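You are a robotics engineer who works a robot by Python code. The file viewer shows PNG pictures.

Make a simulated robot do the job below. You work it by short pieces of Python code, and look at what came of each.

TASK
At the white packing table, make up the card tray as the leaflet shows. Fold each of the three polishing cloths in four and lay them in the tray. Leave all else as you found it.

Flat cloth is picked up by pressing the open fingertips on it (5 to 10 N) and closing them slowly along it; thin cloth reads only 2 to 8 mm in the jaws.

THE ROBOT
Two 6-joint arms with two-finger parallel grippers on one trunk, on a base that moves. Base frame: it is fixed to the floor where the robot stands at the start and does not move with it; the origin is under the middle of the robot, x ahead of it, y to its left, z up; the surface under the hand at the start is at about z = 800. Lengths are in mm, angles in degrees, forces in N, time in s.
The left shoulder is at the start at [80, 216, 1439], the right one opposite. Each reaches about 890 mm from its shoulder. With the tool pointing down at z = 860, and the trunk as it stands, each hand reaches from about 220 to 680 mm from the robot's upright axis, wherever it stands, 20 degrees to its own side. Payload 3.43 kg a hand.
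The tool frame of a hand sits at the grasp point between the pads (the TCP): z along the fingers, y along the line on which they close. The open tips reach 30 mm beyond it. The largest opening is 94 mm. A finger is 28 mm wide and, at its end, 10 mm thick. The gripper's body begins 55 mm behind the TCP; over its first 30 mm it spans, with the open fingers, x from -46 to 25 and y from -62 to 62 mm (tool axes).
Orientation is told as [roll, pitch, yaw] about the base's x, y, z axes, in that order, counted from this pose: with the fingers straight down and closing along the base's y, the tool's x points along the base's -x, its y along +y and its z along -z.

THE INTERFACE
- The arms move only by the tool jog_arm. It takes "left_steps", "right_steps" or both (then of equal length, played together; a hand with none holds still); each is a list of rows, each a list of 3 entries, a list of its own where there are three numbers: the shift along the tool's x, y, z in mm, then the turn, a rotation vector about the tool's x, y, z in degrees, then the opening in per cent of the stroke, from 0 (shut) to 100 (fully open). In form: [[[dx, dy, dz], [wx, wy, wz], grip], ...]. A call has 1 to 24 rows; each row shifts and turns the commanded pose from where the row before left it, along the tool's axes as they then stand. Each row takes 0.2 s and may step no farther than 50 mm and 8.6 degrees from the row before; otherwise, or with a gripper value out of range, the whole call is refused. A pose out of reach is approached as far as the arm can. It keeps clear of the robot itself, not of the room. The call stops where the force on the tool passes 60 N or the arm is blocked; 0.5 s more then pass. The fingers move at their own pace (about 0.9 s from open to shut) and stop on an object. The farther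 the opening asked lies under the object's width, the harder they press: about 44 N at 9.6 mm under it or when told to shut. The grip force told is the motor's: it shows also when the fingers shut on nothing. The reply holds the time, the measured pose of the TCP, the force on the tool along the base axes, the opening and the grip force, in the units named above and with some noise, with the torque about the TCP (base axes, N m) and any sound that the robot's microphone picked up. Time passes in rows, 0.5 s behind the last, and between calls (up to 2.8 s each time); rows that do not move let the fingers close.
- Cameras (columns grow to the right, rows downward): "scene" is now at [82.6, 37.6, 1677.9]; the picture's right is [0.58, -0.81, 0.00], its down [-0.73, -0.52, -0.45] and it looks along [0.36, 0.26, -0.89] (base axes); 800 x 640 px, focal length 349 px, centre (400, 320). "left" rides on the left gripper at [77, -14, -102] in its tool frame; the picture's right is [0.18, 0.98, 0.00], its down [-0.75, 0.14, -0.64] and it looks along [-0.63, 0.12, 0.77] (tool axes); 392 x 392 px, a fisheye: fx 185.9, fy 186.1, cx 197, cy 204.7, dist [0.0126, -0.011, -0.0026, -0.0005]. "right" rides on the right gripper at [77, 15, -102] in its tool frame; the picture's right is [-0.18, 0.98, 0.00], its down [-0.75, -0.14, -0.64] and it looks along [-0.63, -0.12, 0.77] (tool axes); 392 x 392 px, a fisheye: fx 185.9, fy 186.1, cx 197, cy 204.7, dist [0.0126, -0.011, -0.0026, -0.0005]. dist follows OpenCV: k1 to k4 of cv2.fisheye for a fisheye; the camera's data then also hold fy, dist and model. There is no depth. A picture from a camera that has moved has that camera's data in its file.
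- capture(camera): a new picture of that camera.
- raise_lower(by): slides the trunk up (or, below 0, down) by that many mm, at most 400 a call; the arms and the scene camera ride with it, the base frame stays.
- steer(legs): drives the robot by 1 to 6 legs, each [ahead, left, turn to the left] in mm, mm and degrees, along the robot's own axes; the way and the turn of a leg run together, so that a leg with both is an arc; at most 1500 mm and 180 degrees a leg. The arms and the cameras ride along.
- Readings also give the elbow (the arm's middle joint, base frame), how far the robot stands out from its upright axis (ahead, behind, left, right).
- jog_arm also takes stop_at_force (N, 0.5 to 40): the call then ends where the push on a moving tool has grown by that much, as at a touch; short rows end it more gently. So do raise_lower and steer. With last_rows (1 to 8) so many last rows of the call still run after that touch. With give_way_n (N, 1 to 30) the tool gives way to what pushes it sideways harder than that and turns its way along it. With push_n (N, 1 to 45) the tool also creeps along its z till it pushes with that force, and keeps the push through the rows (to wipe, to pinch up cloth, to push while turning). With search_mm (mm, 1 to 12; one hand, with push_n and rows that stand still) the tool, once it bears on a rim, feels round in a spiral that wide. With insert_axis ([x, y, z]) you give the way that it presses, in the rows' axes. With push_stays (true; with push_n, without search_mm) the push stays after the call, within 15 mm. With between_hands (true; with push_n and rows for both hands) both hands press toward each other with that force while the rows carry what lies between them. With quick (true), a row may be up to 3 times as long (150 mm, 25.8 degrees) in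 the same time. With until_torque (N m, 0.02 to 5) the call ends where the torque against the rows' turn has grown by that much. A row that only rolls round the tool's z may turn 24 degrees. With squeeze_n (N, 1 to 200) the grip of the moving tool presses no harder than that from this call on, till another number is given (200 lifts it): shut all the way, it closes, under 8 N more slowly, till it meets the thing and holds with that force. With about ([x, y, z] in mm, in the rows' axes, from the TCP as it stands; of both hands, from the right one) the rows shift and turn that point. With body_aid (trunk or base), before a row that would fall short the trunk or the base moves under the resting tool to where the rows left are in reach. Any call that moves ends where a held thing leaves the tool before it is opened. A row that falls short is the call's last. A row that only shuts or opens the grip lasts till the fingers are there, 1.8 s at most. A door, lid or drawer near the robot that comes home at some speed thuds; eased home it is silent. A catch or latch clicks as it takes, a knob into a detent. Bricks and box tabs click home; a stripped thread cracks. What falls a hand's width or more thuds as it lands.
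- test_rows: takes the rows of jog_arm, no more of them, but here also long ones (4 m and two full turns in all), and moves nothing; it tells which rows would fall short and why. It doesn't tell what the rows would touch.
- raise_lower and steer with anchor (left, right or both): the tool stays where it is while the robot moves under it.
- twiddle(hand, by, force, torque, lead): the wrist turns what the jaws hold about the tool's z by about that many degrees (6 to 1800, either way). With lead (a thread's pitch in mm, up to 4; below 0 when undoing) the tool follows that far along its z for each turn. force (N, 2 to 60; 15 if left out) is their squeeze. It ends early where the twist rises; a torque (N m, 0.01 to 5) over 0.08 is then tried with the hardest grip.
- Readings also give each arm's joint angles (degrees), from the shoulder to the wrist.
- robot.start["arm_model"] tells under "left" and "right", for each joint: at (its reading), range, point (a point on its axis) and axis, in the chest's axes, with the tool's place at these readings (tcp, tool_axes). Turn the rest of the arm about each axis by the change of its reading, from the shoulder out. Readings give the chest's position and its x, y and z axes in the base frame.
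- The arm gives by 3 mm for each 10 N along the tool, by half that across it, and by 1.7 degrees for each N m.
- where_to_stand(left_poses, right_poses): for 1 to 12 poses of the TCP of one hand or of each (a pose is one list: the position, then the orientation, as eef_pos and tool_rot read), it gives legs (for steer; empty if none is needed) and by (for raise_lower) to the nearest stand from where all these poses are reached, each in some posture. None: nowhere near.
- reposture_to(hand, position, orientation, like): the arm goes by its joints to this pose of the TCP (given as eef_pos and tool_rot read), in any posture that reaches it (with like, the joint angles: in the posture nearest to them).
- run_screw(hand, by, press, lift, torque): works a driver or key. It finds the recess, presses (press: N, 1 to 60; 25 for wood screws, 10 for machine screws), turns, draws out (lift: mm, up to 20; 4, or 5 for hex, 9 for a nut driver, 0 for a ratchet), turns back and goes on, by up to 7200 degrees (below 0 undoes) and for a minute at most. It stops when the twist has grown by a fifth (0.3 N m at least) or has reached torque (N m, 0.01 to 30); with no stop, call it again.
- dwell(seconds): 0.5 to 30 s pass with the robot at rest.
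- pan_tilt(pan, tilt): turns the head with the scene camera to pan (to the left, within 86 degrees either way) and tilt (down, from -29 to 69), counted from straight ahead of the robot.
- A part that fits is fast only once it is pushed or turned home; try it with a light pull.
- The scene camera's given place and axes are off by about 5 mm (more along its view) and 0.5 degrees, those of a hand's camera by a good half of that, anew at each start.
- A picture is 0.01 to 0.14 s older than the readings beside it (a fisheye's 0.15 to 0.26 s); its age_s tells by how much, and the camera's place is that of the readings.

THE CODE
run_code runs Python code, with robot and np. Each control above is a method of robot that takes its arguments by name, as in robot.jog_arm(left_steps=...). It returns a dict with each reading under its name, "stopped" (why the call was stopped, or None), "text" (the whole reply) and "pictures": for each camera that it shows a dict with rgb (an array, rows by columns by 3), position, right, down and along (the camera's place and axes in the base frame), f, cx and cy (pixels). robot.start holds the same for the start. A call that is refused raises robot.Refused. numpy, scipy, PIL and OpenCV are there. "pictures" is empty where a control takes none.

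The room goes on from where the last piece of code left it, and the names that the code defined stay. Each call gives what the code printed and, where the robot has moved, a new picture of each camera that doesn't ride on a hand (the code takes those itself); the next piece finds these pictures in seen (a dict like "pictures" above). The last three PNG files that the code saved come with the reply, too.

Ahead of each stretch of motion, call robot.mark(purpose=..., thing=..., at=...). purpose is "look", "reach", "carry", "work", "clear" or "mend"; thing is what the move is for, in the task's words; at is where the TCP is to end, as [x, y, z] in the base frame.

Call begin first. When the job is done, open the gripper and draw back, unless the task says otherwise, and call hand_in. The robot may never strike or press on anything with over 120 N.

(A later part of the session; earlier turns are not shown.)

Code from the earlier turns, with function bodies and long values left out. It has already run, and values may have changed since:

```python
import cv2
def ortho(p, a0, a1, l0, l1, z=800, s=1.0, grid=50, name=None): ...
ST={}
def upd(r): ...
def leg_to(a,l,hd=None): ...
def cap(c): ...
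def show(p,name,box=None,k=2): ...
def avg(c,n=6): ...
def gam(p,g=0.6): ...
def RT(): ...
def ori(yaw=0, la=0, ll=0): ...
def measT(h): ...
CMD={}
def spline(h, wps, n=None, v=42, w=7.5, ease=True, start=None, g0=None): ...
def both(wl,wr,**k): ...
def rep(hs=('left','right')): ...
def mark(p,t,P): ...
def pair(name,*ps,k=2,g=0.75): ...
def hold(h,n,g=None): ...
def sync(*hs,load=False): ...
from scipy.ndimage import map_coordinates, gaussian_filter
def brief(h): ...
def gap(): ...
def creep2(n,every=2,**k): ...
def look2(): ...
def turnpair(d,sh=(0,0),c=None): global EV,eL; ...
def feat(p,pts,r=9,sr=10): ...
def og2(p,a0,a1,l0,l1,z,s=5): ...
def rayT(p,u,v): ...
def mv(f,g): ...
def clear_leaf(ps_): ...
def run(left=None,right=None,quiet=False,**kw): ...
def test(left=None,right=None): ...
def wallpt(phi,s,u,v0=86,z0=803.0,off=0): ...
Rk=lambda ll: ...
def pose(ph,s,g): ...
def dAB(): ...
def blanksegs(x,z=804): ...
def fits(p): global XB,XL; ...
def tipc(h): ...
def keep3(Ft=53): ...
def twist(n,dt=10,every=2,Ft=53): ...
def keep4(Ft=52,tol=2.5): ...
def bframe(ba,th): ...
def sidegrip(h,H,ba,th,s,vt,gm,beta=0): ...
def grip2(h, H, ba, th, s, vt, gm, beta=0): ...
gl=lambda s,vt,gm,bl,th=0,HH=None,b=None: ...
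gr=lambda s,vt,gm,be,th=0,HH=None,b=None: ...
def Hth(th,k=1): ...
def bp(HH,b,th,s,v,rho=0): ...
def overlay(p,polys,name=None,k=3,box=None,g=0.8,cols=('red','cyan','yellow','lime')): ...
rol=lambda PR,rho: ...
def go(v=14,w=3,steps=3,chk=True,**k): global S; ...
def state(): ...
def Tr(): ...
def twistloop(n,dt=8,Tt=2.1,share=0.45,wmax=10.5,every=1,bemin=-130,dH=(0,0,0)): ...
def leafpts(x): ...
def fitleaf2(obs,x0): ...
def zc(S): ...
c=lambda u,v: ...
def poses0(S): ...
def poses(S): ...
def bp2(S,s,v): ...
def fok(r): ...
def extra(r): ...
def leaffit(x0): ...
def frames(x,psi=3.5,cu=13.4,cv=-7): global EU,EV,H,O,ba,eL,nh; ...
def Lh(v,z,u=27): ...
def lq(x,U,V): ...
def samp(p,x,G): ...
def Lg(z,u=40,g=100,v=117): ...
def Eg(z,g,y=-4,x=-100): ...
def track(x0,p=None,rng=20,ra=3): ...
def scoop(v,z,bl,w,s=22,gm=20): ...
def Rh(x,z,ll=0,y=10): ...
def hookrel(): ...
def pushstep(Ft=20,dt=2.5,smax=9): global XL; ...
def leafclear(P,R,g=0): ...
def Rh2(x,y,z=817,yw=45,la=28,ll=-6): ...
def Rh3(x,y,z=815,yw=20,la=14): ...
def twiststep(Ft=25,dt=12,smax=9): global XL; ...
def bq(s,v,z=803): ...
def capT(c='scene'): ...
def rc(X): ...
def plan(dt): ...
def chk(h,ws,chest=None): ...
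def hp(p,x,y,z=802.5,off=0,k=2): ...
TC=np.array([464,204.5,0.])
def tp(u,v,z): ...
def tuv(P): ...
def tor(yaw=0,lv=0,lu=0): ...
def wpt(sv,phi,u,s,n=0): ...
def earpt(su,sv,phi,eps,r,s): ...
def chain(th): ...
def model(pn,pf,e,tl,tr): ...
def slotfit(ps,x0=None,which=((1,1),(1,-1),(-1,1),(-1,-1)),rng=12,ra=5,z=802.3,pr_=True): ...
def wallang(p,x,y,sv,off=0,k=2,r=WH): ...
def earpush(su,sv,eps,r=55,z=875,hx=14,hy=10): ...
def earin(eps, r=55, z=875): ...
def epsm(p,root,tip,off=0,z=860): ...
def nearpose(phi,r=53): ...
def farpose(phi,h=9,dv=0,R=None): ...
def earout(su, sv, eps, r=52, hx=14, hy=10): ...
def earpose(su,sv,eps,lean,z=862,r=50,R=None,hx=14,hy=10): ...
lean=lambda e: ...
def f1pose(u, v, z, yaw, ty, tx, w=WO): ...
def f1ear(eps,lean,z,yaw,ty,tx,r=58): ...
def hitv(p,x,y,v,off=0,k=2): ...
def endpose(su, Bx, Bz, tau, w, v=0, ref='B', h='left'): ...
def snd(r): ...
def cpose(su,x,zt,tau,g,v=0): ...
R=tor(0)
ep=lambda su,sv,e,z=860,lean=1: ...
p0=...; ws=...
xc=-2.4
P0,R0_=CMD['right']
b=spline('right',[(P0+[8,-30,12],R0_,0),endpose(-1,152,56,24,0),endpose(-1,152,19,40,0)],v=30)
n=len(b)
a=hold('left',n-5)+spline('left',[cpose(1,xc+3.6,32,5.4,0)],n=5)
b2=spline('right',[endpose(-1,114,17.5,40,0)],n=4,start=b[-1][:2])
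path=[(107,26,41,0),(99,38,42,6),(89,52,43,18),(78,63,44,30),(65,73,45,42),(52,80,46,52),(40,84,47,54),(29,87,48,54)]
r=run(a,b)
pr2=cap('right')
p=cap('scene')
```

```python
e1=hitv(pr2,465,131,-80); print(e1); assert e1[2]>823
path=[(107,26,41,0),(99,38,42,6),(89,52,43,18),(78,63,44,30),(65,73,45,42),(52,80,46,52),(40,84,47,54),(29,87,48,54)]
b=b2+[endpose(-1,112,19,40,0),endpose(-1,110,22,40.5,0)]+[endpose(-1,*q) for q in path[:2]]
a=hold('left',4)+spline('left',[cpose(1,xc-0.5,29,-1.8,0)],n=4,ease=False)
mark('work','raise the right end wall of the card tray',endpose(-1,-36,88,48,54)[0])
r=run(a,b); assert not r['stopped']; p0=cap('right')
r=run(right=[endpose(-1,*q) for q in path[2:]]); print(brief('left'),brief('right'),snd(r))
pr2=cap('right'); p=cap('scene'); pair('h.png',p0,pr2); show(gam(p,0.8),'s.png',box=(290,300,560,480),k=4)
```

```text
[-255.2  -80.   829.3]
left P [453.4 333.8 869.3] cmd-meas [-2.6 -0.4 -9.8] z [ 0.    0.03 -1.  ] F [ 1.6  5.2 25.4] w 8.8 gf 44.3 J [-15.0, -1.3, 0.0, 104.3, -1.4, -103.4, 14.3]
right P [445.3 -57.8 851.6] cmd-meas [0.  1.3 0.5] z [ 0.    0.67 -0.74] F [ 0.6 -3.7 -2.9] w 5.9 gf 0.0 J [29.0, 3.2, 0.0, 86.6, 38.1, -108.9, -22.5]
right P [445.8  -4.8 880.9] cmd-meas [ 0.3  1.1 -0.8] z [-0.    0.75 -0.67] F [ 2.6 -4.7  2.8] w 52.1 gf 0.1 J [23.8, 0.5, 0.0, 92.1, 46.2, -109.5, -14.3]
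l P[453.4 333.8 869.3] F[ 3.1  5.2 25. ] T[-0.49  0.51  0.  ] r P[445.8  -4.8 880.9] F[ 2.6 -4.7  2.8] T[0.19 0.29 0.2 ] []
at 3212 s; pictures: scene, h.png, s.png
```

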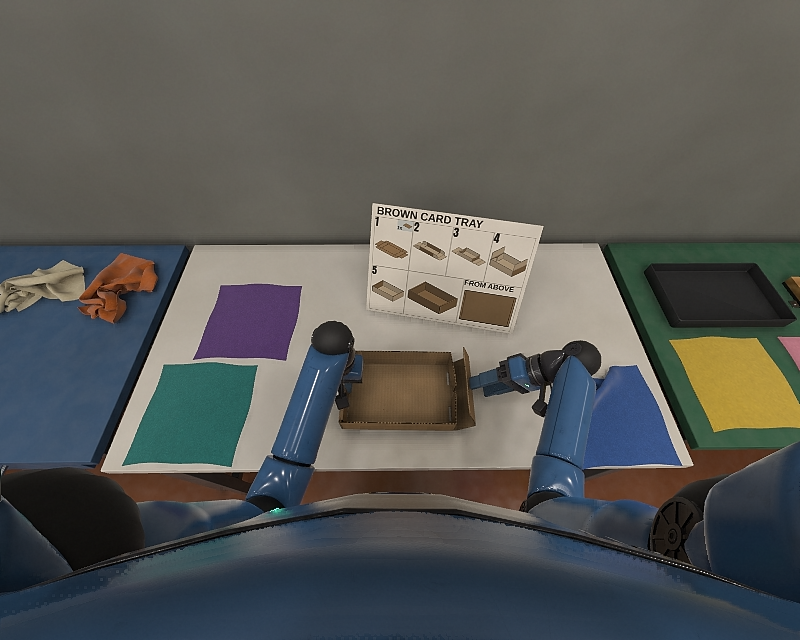

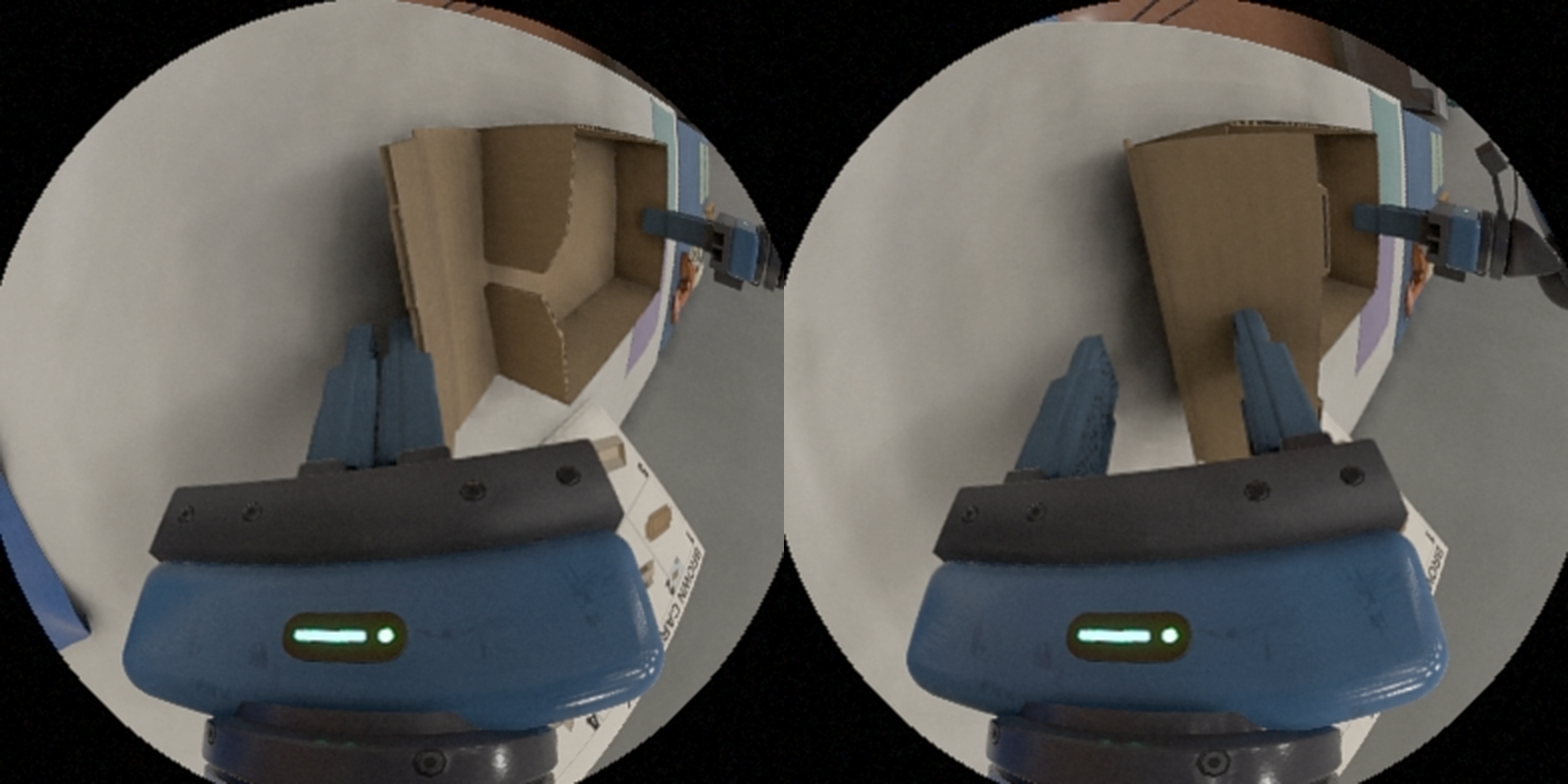

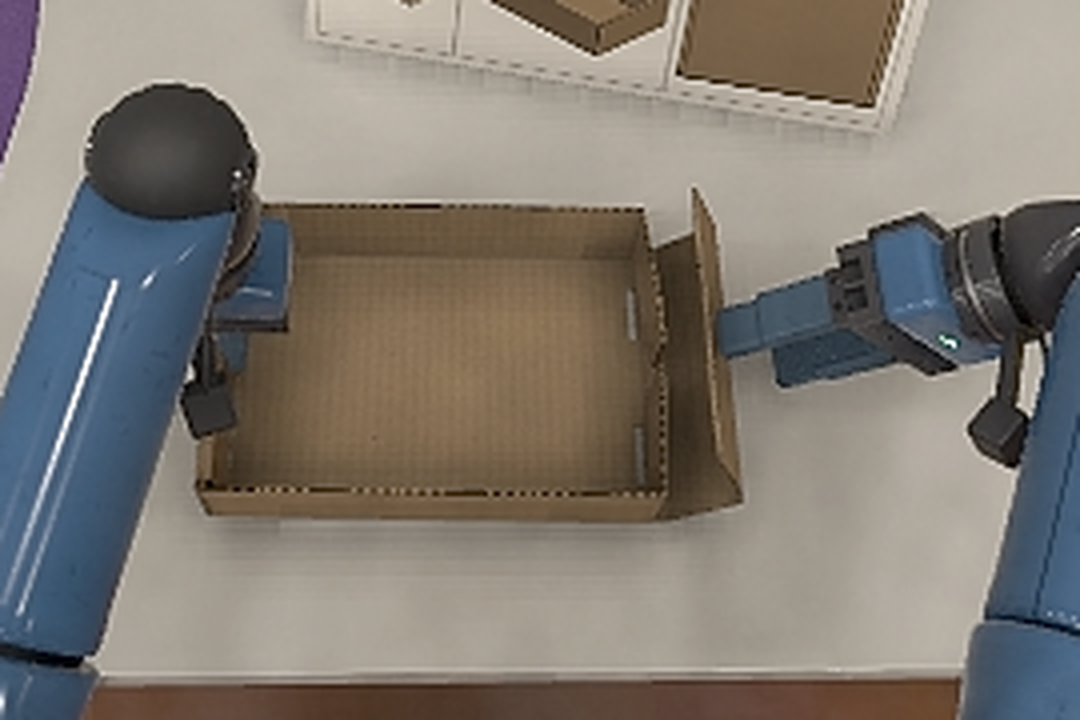

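```python
ws=[endpose(-1,*q) for q in [(20,89,48,54),(9,90,48,54),(-2,90,48,54),(-13,90,48,54)]]
ws+=[endpose(-1,*q,ref='A') for q in [(19,42,48,54),(11,42,47,54),(6,42,43,54),(4.5,42,37,53),(4,42,31,51),(4,42,25,49),(4,42,20,46),(4,41,15,42)]]
assert test(right=ws); mark('work','fold the right inner wall over the ears',cpose(-1,-2.5,11,0,0)[0])
r=run(right=ws,stop_at_force=20); print(brief('left'),snd(r))
p=cap('scene'); pr2=cap('right'); pair('h.png',pr2); show(gam(p,0.8),'s.png',box=(290,300,560,480),k=4)
```

```text
right P [445.7  80.9 877.2] cmd-meas [ 1.6 -0.  -1.3] z [ 0.    0.26 -0.97] F [-0.6 -2.5  3.9] w 42.7 gf 0.7 J [-7.0, -3.9, 0.0, 107.1, 15.2, -101.1, 10.1]
l P[453.4 333.8 869.3] F[ 2.7  4.1 24.9] T[-0.5   0.47  0.02] []
at 3216 s; pictures: scene, h.png, s.png
```

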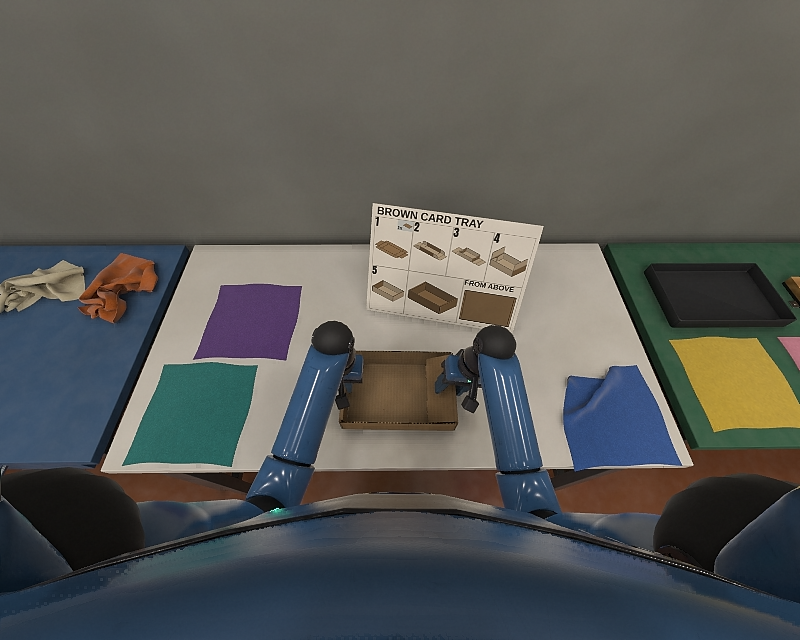

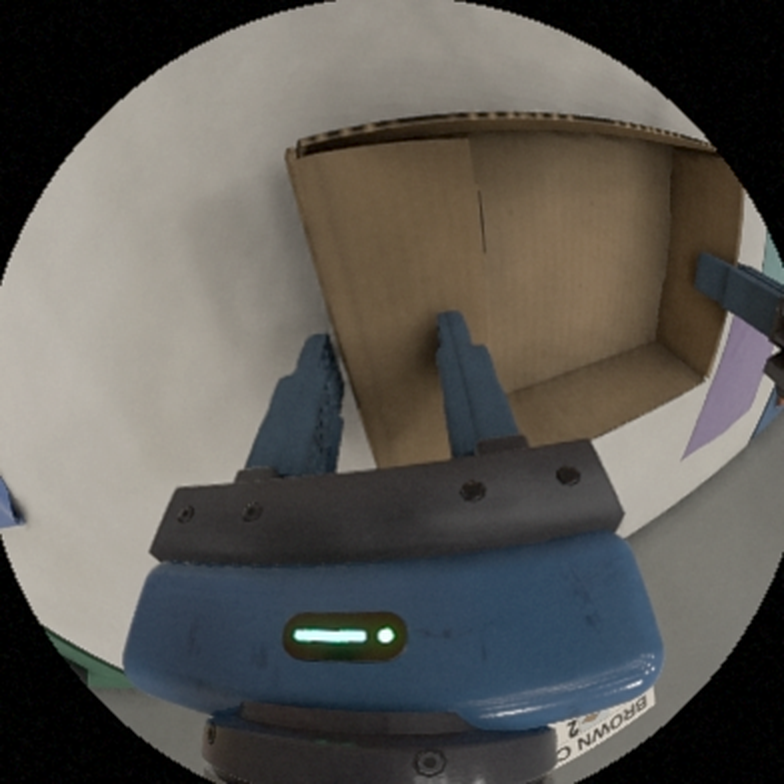

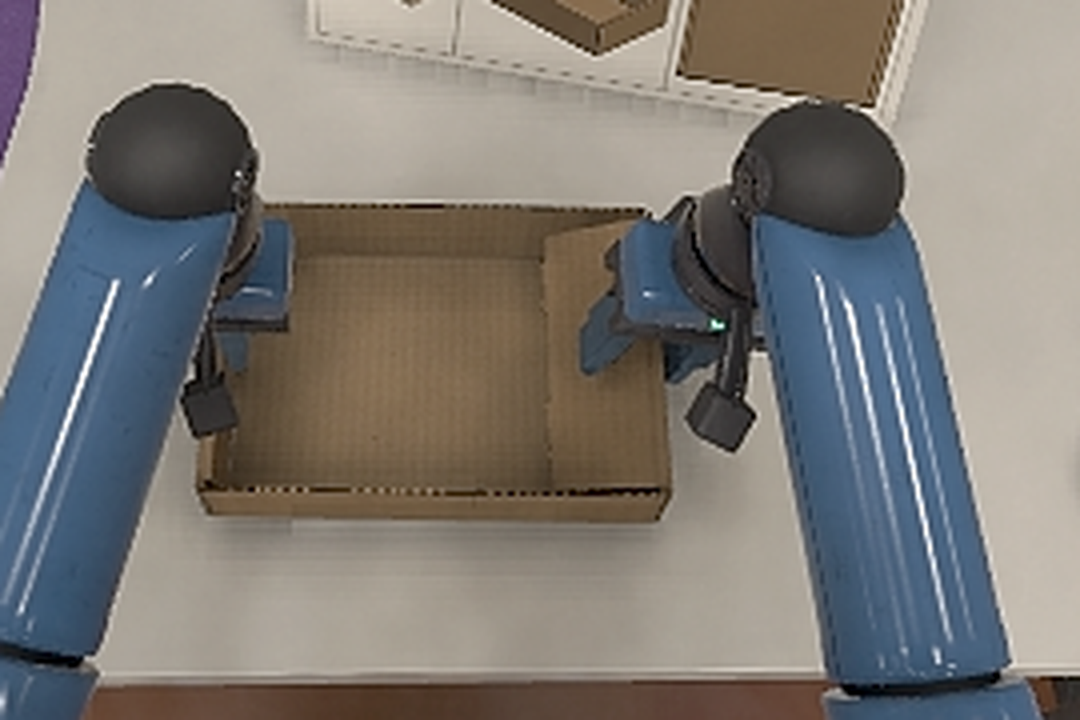

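```python
ws=[endpose(-1,*q,ref='A') for q in [(3.5,37,13,38),(3,31,12,35),(3,25,11,32),(3,18,11,31),(3,12,10,31),(3,9,8,30),(3.5,9,4,27),(4,10,0,23),(5,11,-3,18)]]
Pe,Re,_=endpose(-1,6,11,-3.5,14,ref='A'); ws+=[(Pe,Re,0)]*4
r=run(right=ws); print(brief('left'),brief('right'),snd(r))
pr2=avg('right',3); show(gam(pr2,0.6),'b.png',box=(100,30,260,230),k=5)
```

```text
right P [445.6  75.3 844.3] cmd-meas [ 1.6 -0.2 -3.3] z [ 0.   -0.04 -1.  ] F [ 0.5 -1.7  8.7] w 12.9 gf 44.4 J [-16.4, -2.4, 0.0, 100.9, -2.1, -99.2, 16.1]
l P[453.4 334.1 869.3] F[ 3.1  5.6 24.5] T[-0.44  0.35  0.06] r P[445.6  75.3 844.3] F[ 0.5 -1.7  8.7] T[1.11 0.34 0.05] []
at 3219 s; pictures: scene, b.png
```

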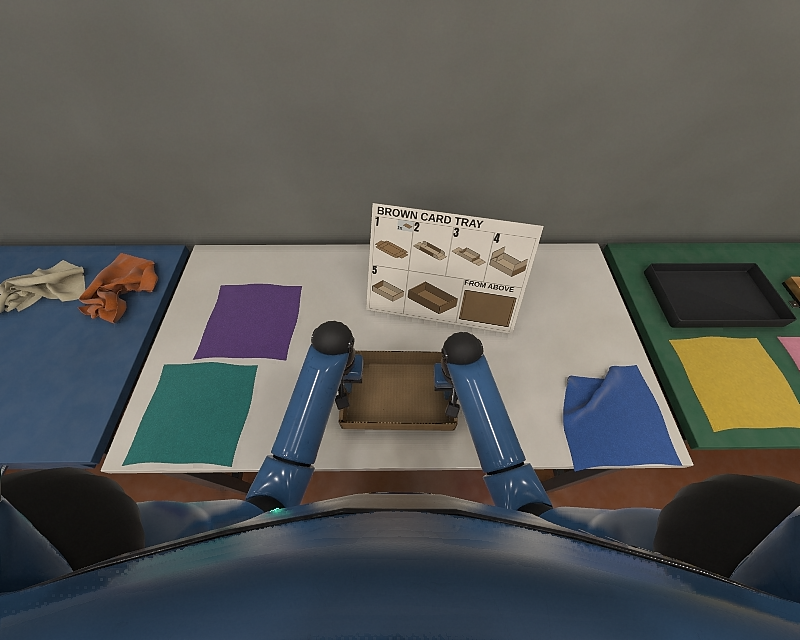

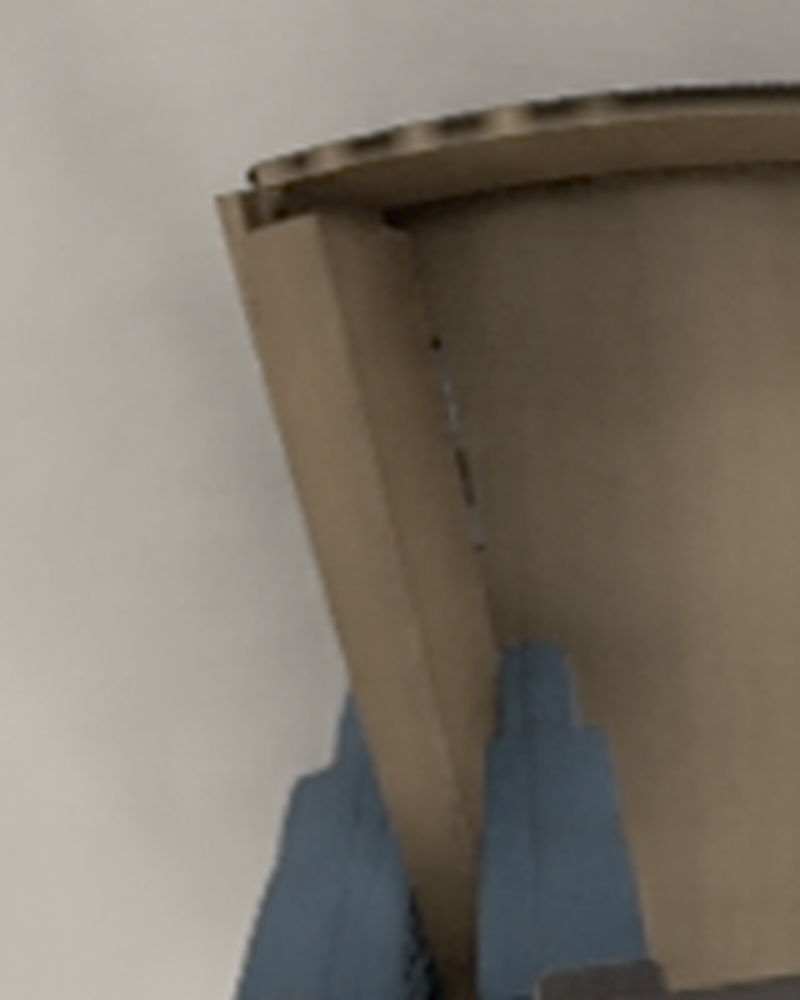

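```python
ws=[cpose(-1,-2.8,12,-2,20)]*3+[cpose(-1,-2.8,z,0,20) for z in (19,30,40,43.5)]+[cpose(-1,-2.8,43.5,0,0)]*3
mark('work','press the right tabs into their slots',cpose(-1,-2.8,39,0,0)[0])
r=run(right=ws); print(snd(r)); assert ST['right_grip_width']<10.5
ws=[cpose(-1,-2.8,z,0,0) for z in (41,38,35,32,29,27,26,26,26)]
r=run(right=ws,squeeze_n=19); print(brief('left'),brief('right'),snd(r))
pr2=avg('right',3); show(gam(pr2,0.6),'b.png',box=(100,30,260,230),k=5)
```

```text
right P [445.6  75.1 874. ] cmd-meas [1.6 0.1 0. ] z [-0.  0. -1.] F [ 0.2  0.9 -0.7] w 8.0 gf 43.9 J [-14.9, -2.2, 0.0, 106.2, 0.1, -104.2, 15.2]
[]
>> None ['heard: click, click']
right P [445.8  75.5 869.3] cmd-meas [  1.4  -0.4 -12.8] z [ 0. -0. -1.] F [-5.9 -3.3 31.7] w 9.1 gf 16.5 J [-15.1, -2.2, 0.0, 105.1, -0.2, -102.9, 15.3]
l P[453.4 333.9 869.3] F[ 7.8  3.3 22.7] T[-0.35  0.55 -0.04] r P[445.8  75.5 869.3] F[-5.9 -3.3 31.7] T[0.16 0.1  0.03] ['heard: click, click']
at 3224 s; pictures: scene, b.png
```

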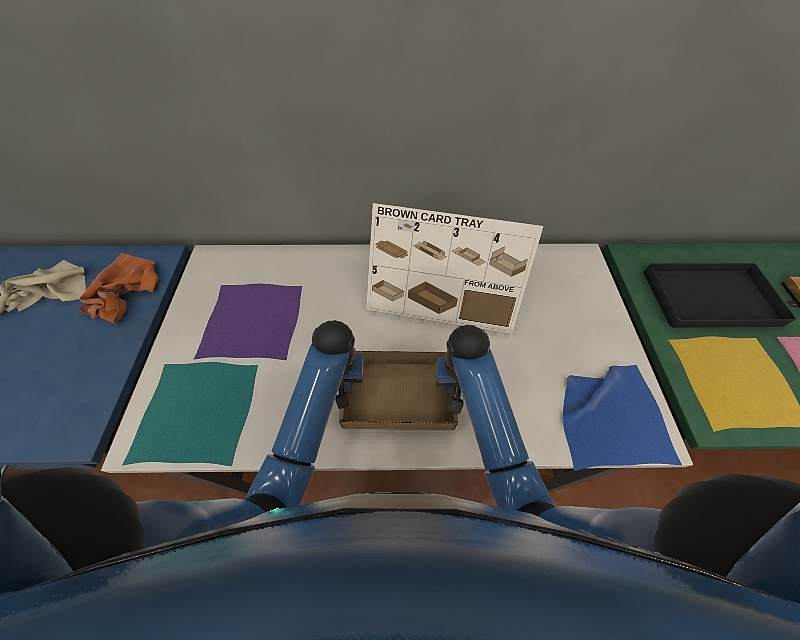

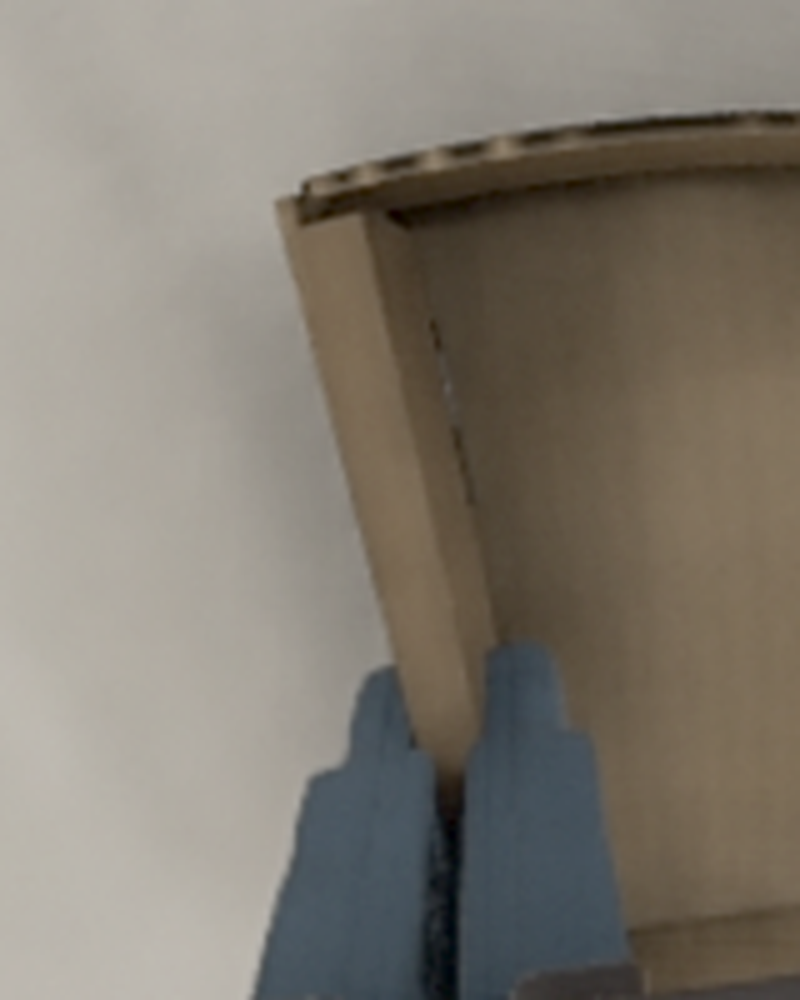

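```python
Pl,Rl=measT('left'); Pr,Rr=measT('right')
a=[(Pl+[0,0,-3],Rl,32),(Pl,Rl,32),(Pl+[0,0,1],Rl,32)]; b=[(Pr+[0,0,-4],Rr,32),(Pr,Rr,32),(Pr+[0,0,1],Rr,32)]
wl=[(Pl+[0,0,40],Rl,32),((530,325,925),ori(-90),45)]; wr=[(Pr+[0,0,40],Rr,32),((530,100,925),ori(90),45)]
a+=spline('left',wl,n=16,start=a[-1][:2],g0=32); b+=spline('right',wr,n=16,start=b[-1][:2],g0=32)
assert test(a,b); mark('clear','card tray',(530,325,925))
r=run(a,b,squeeze_n=200); print(snd(r))
ps=avg('scene',4); pl=avg('left',3); pr2=avg('right',3); pair('h.png',pl,pr2)
ortho(gam(ps,0.8),230,850,-480,900,z=802,s=1.1,name='o.png')
```

```text
left P [531.5 325.5 924.7] cmd-meas [-1.5 -0.5  0.3] z [-0.    0.01 -1.  ] F [ 1.4  0.2 -0.3] w 42.7 gf 0.2 J [-12.9, 12.0, 0.0, 98.3, -0.4, -110.5, -76.6]
right P [528.9 100.7 923.9] cmd-meas [ 1.1 -0.7  1.1] z [-0.01 -0.01 -1.  ] F [ 0.8 -1.7 -1.6] w 42.0 gf 0.0 J [-15.6, 12.5, 0.0, 97.4, -0.2, -110.3, -75.3]
[]
at 3229 s; pictures: scene, h.png, o.png
```

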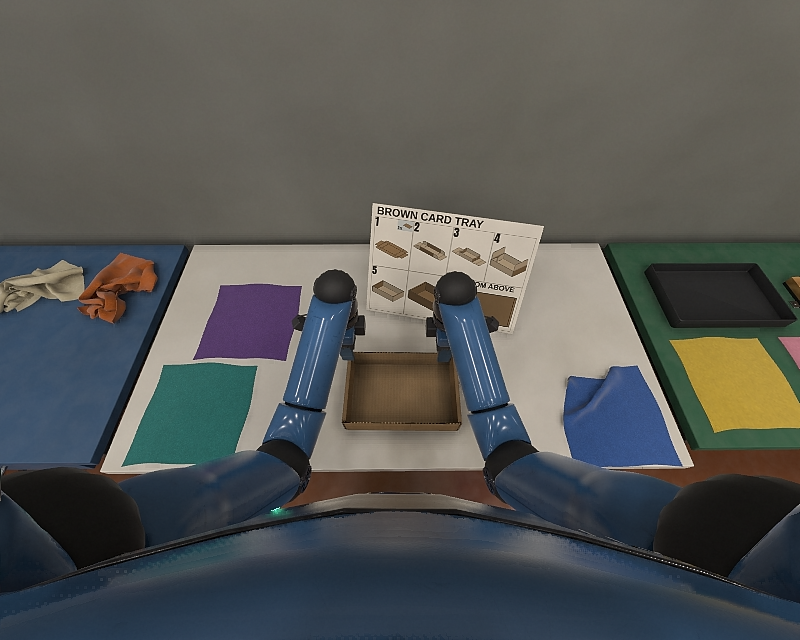

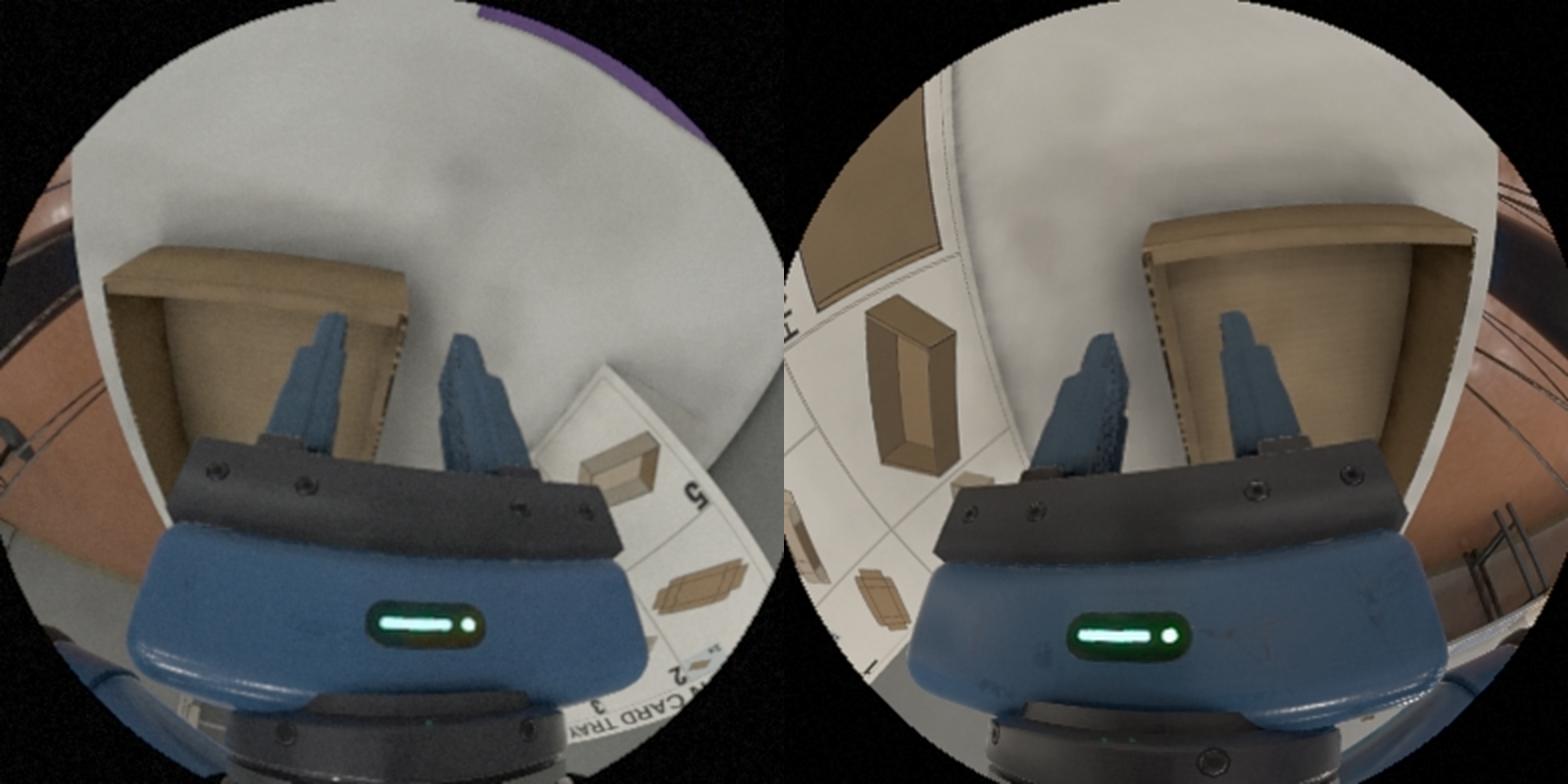

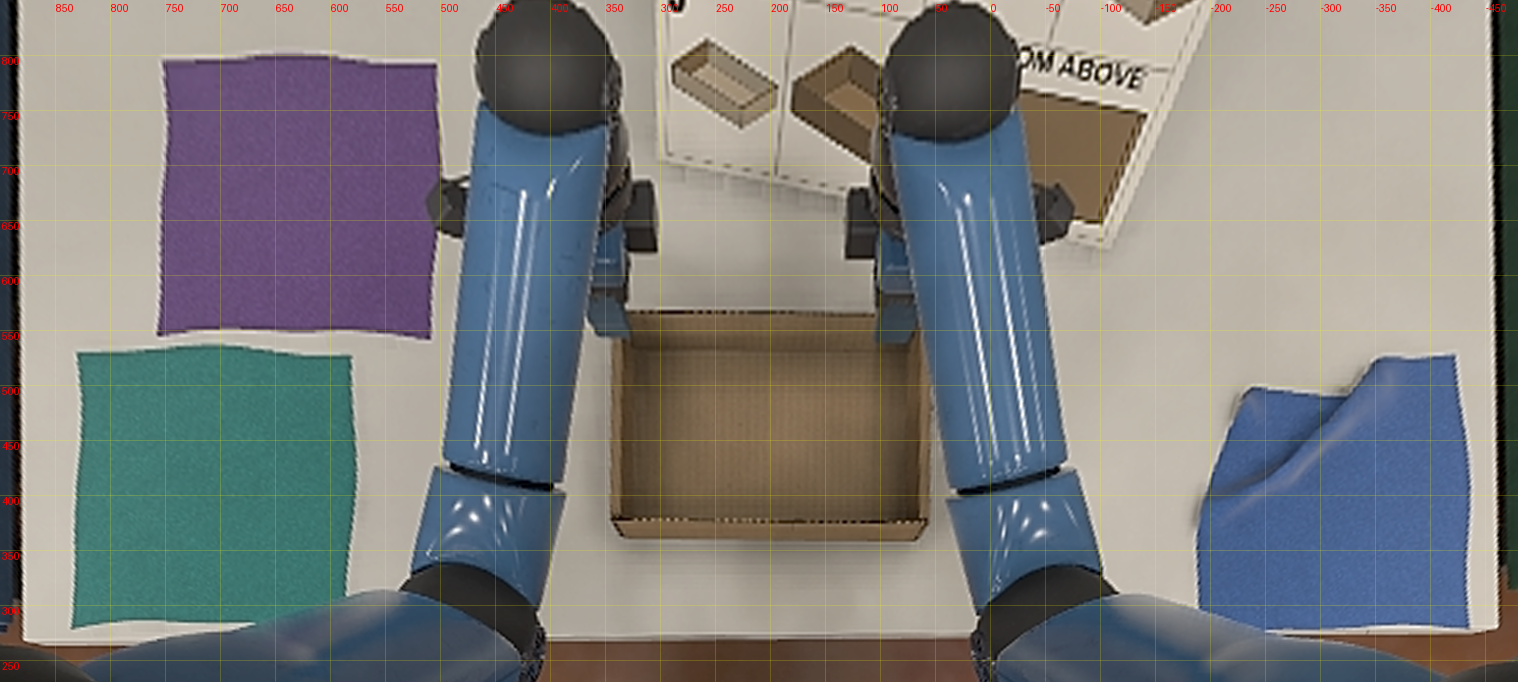

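```python
def mkcam(h,P,R):
    q=dict(pl if h=='left' else pr2); s=1 if h=='left' else -1; Rb=RT()@R
    q['position']=RT()@np.asarray(P,float)+Rb@[77,-14*s,-102]
    for k,v in (('right',[0.18*s,0.98,0]),('down',[-0.75,0.14*s,-0.64]),('along',[-0.63,0.12*s,0.77])): q[k]=Rb@np.array(v)
    return q
c=mkcam('left',(300.4,364.1,911.3),ori(0))
print('base front',[hp(c,*q,z=200).round() for q in((370,176),(460,160),(225,150),(483,90),(200,90))])
print('feet',[hp(c,*q,z=30).round() for q in((557,226),(130,178))])
def clothmask(p,col):
    im=gaussian_filter(p['rgb'].astype(float),(0.7,0.7,0)); r_,g_,b_=im[...,0],im[...,1],im[...,2]; s=r_+g_+b_+1
    if col=='teal': return ((g_-r_)/s>0.07)&((g_-b_)/s>-0.02)
    if col=='purple': return ((b_-g_)/s>0.06)&((r_-g_)/s>0.02)
    if col=='blue': return ((b_-r_)/s>0.12)&((b_-g_)/s>0.115)
def outline(p,col,a0,a1,l0,l1,z=802,s=2):
    q=dict(p); q['rgb']=np.array(ortho(p,a0,a1,l0,l1,z=z,s=s,grid=0)); m=clothmask(q,col).astype(np.uint8)
    m=cv2.morphologyEx(m,cv2.MORPH_OPEN,np.ones((5,5))); cs=cv2.findContours(m,cv2.RETR_EXTERNAL,cv2.CHAIN_APPROX_NONE)[0]; c=max(cs,key=cv2.contourArea)[:,0]
    return np.c_[a1-c[:,1]/s,l1-c[:,0]/s]
def corners(o): return {k:o[np.argmax(o@d)].round(1) for k,d in(('FL',(1,1)),('FR',(1,-1)),('NL',(-1,1)),('NR',(-1,-1)))}
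print(corners(outline(ps,'teal',250,560,540,870))); print(corners(outline(ps,'purple',520,830,470,790)))
show(gam(ps,0.7),'s.png',box=(540,340,720,490),k=6)
```

```text
base front [array([289., 313., 200.]), array([218., 486., 200.]), array([253.,  -7., 200.]), array([ 52., 497., 200.]), array([106., -86., 200.])]
feet [array([313., 816.,  30.]), array([ 320., -397.,   30.])]
{'FL': array([529., 829.]), 'FR': array([525.5, 582. ]), 'NL': array([280.5, 834. ]), 'NR': array([303. , 586.5])}
{'FL': array([793. , 750.5]), 'FR': array([790. , 504.5]), 'NL': array([546.5, 756.5]), 'NR': array([542.5, 510.5])}
at 3229 s; pictures: s.png
```

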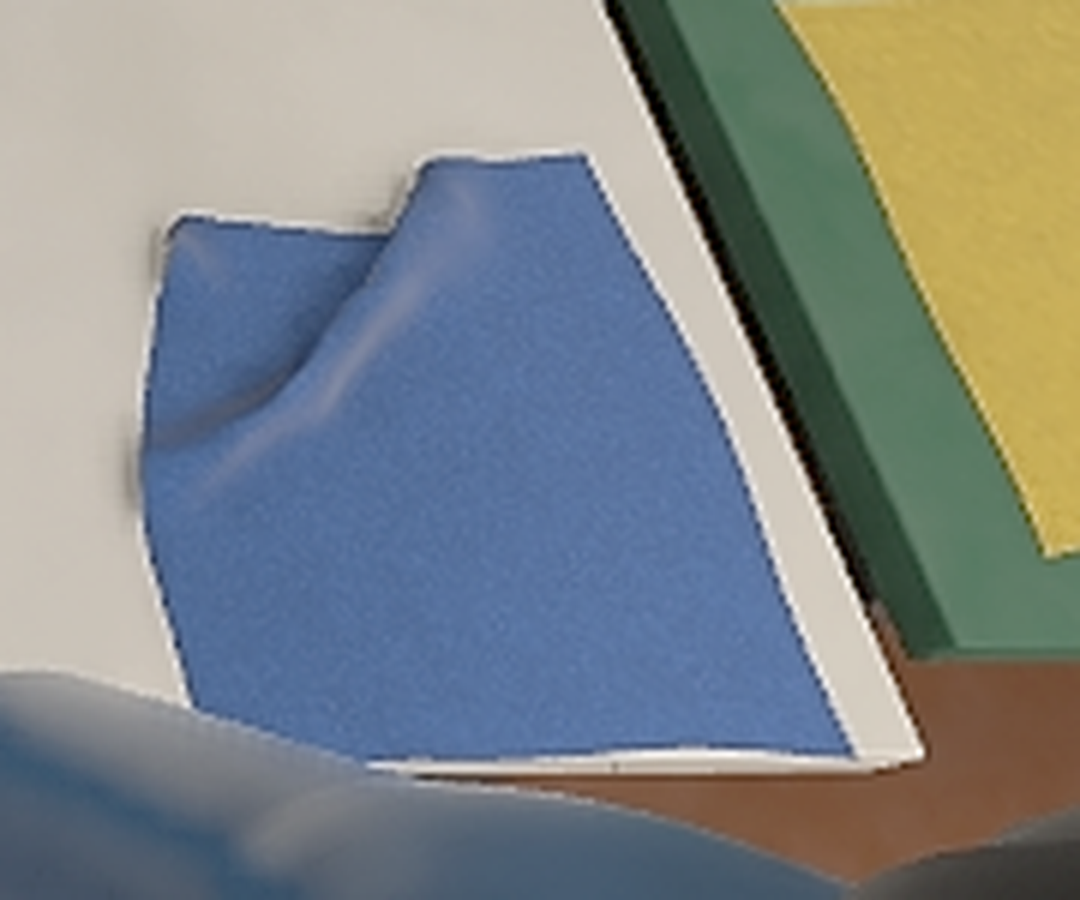

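```python
mark('reach','teal polishing cloth',(445,815,925))
r=upd(robot.steer(legs=[leg_to(-45,690)])); print(r['stopped'],extra(r)); sync(); rep()
ps=avg('scene',3); pl=avg('left',3); pr2=avg('right',3); pair('h.png',pl,pr2)
ortho(gam(ps,0.8),230,850,300,900,z=802,s=1.5,name='o.png')
ol=outline(pl,'teal',250,560,540,870); orr=outline(pr2,'teal',250,560,540,870); print(corners(ol),corners(orr))
```

```text
None []
left P [445.2 818.9 924.4] cmd-meas [0. 0. 0.] z [-0.  0. -1.] F [1.1 2.4 1.5] w 42.7 gf 0.1 J [-12.7, 11.9, 0.0, 98.3, -0.1, -110.4, -76.7]
right P [444.  593.1 923.9] cmd-meas [0. 0. 0.] z [-0.01 -0.   -1.  ] F [ 0.1 -1.8 -1.2] w 42.0 gf 0.2 J [-15.6, 12.5, 0.0, 97.5, -0.2, -110.3, -75.4]
{'FL': array([526.5, 825. ]), 'FR': array([524.5, 648. ]), 'NL': array([283.5, 829. ]), 'NR': array([289.5, 640. ])} {'FL': array([527.5, 763. ]), 'FR': array([528.5, 579. ]), 'NL': array([292.5, 762.5]), 'NR': array([283. , 582.5])}
at 3232 s; pictures: scene, h.png, o.png
```

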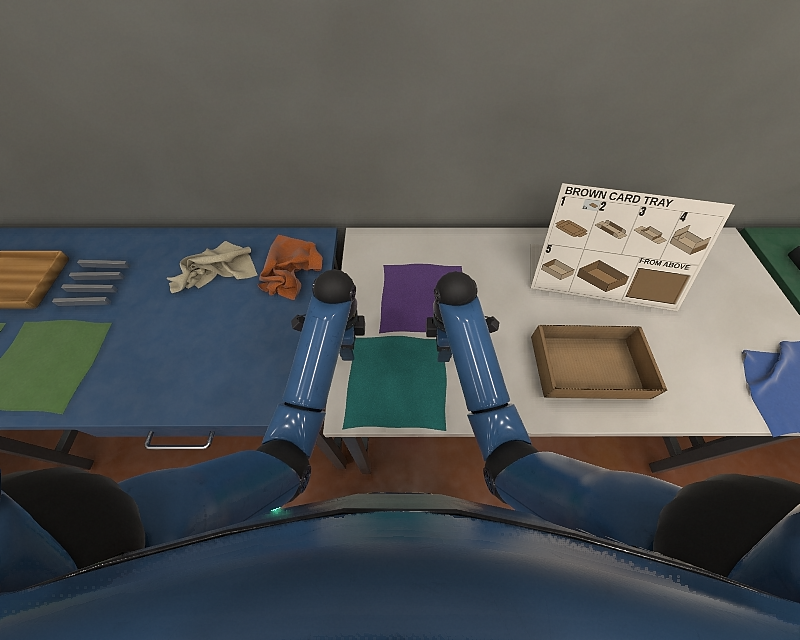

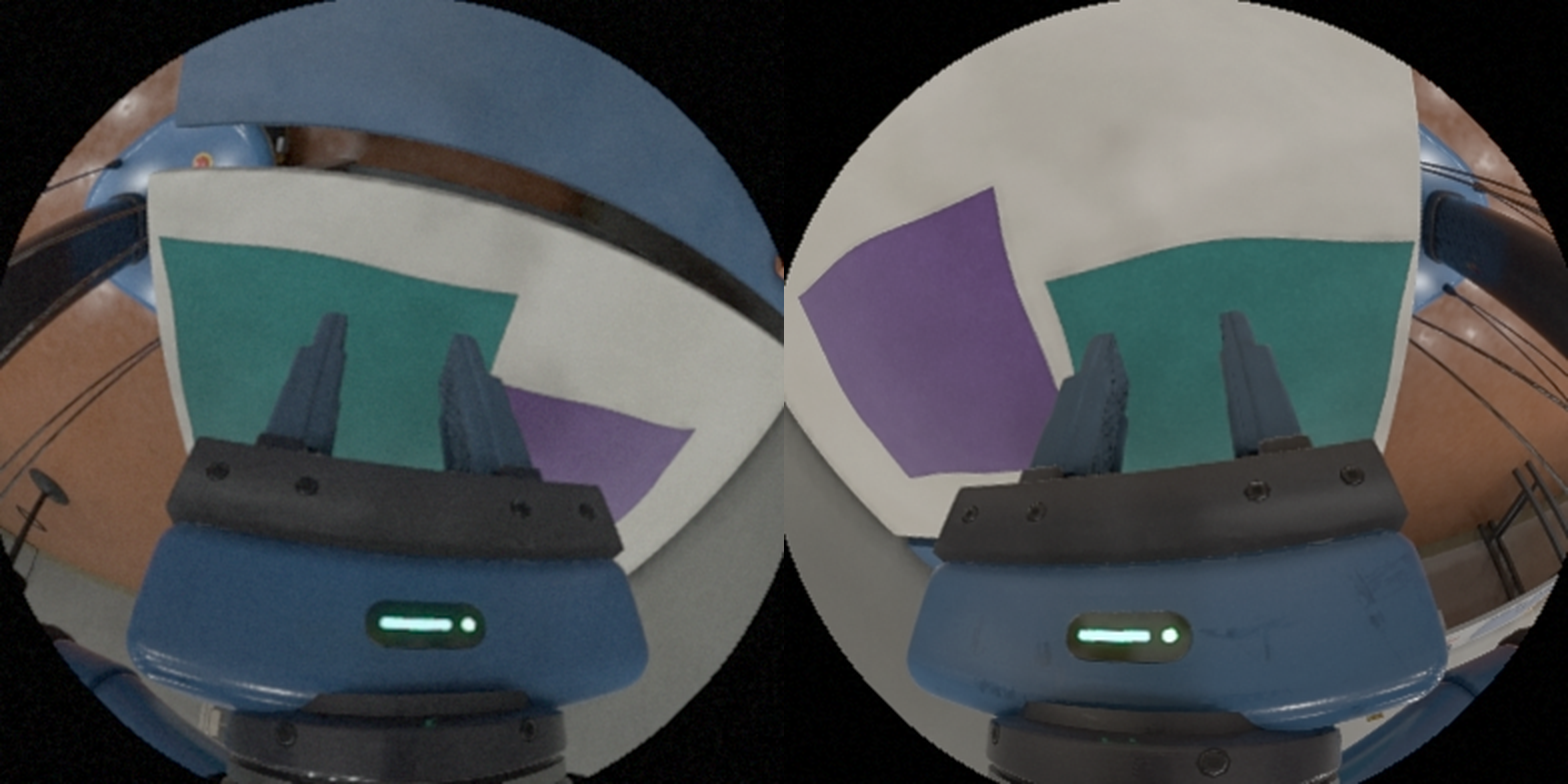

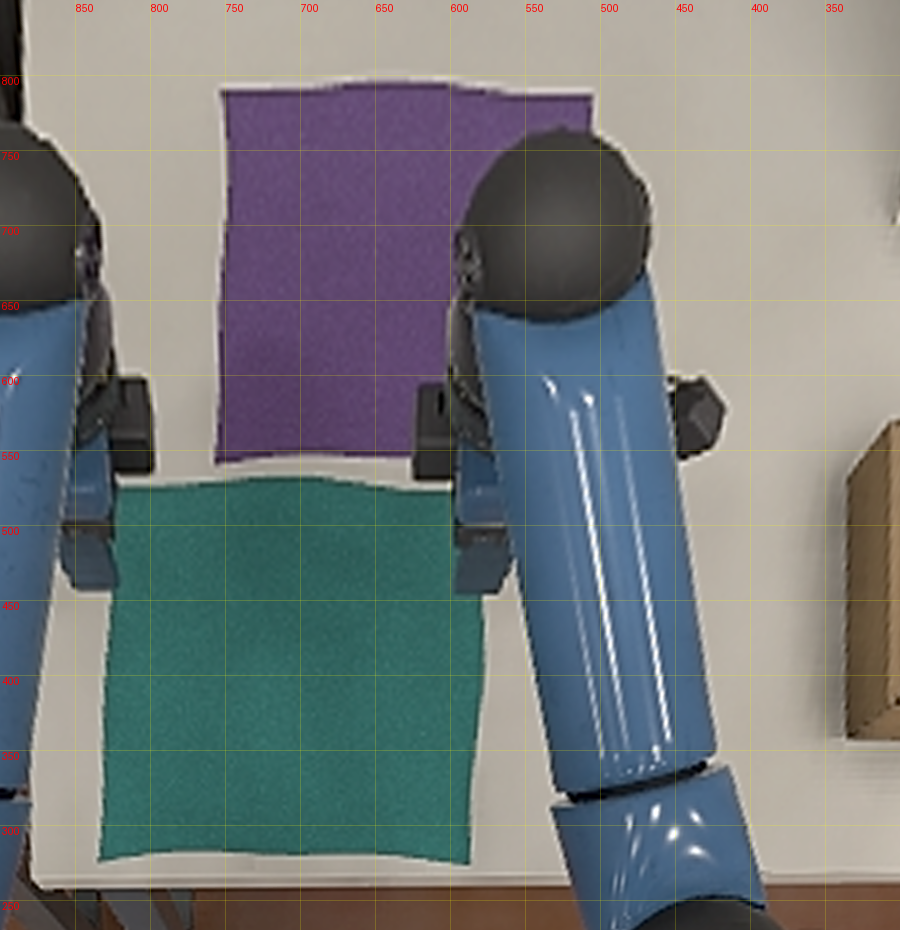

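```python
RL_,RR_=ori(-90),ori(90); GO=38
gl_=np.array([509.5,810,833.5]); gr_=np.array([509.5,596,833.5])
a,b=both([(gl_+[-4,0,22],RL_,GO),(gl_,RL_,GO)],[(gr_+[-4,0,22],RR_,GO),(gr_,RR_,GO)],v=26)
assert test(a,b); mark('reach','teal polishing cloth',gl_)
r=run(a,b); assert not r['stopped']; p0=(cap('left'),cap('right'))
gs=[GO]*5+[34,29,24,19,14,9,0,0,0,0]
mark('work','pinch up the teal polishing cloth',gl_)
r=run([(gl_,RL_,g) for g in gs],[(gr_,RR_,g) for g in gs],push_n=8)
pl=cap('left'); pr2=cap('right'); pair('g.png',*p0); pair('h.png',pl,pr2)
```

```text
left P [509.6 810.6 832.9] cmd-meas [-0.1 -0.6  0.6] z [ 0. -0. -1.] F [1.  2.7 1.1] w 35.7 gf 0.0 J [-12.1, 21.7, 0.0, 67.7, 0.2, -89.3, -77.9]
right P [509.8 596.4 833.9] cmd-meas [-0.3 -0.4 -0.4] z [ 0. -0. -1.] F [ 1.  -0.3 -0.3] w 36.0 gf 0.0 J [-13.7, 22.2, 0.0, 67.1, -0.2, -89.3, -76.4]
left P [509.4 810.2 831.8] cmd-meas [-0.1 -0.3 -2.2] z [ 0. -0. -1.] F [0.4 2.1 7.4] w 0.0 gf 2.5 J [-12.1, 22.1, 0.0, 66.7, 0.2, -88.8, -78.1]
right P [510.2 597.1 831.5] cmd-meas [ 0.1  0.2 -2.5] z [ 0. -0. -1.] F [-0.3 -1.1  8.3] w 2.4 gf 44.2 J [-13.7, 22.6, 0.0, 65.9, -0.1, -88.4, -75.9]
at 3244 s; pictures: scene, g.png, h.png
```

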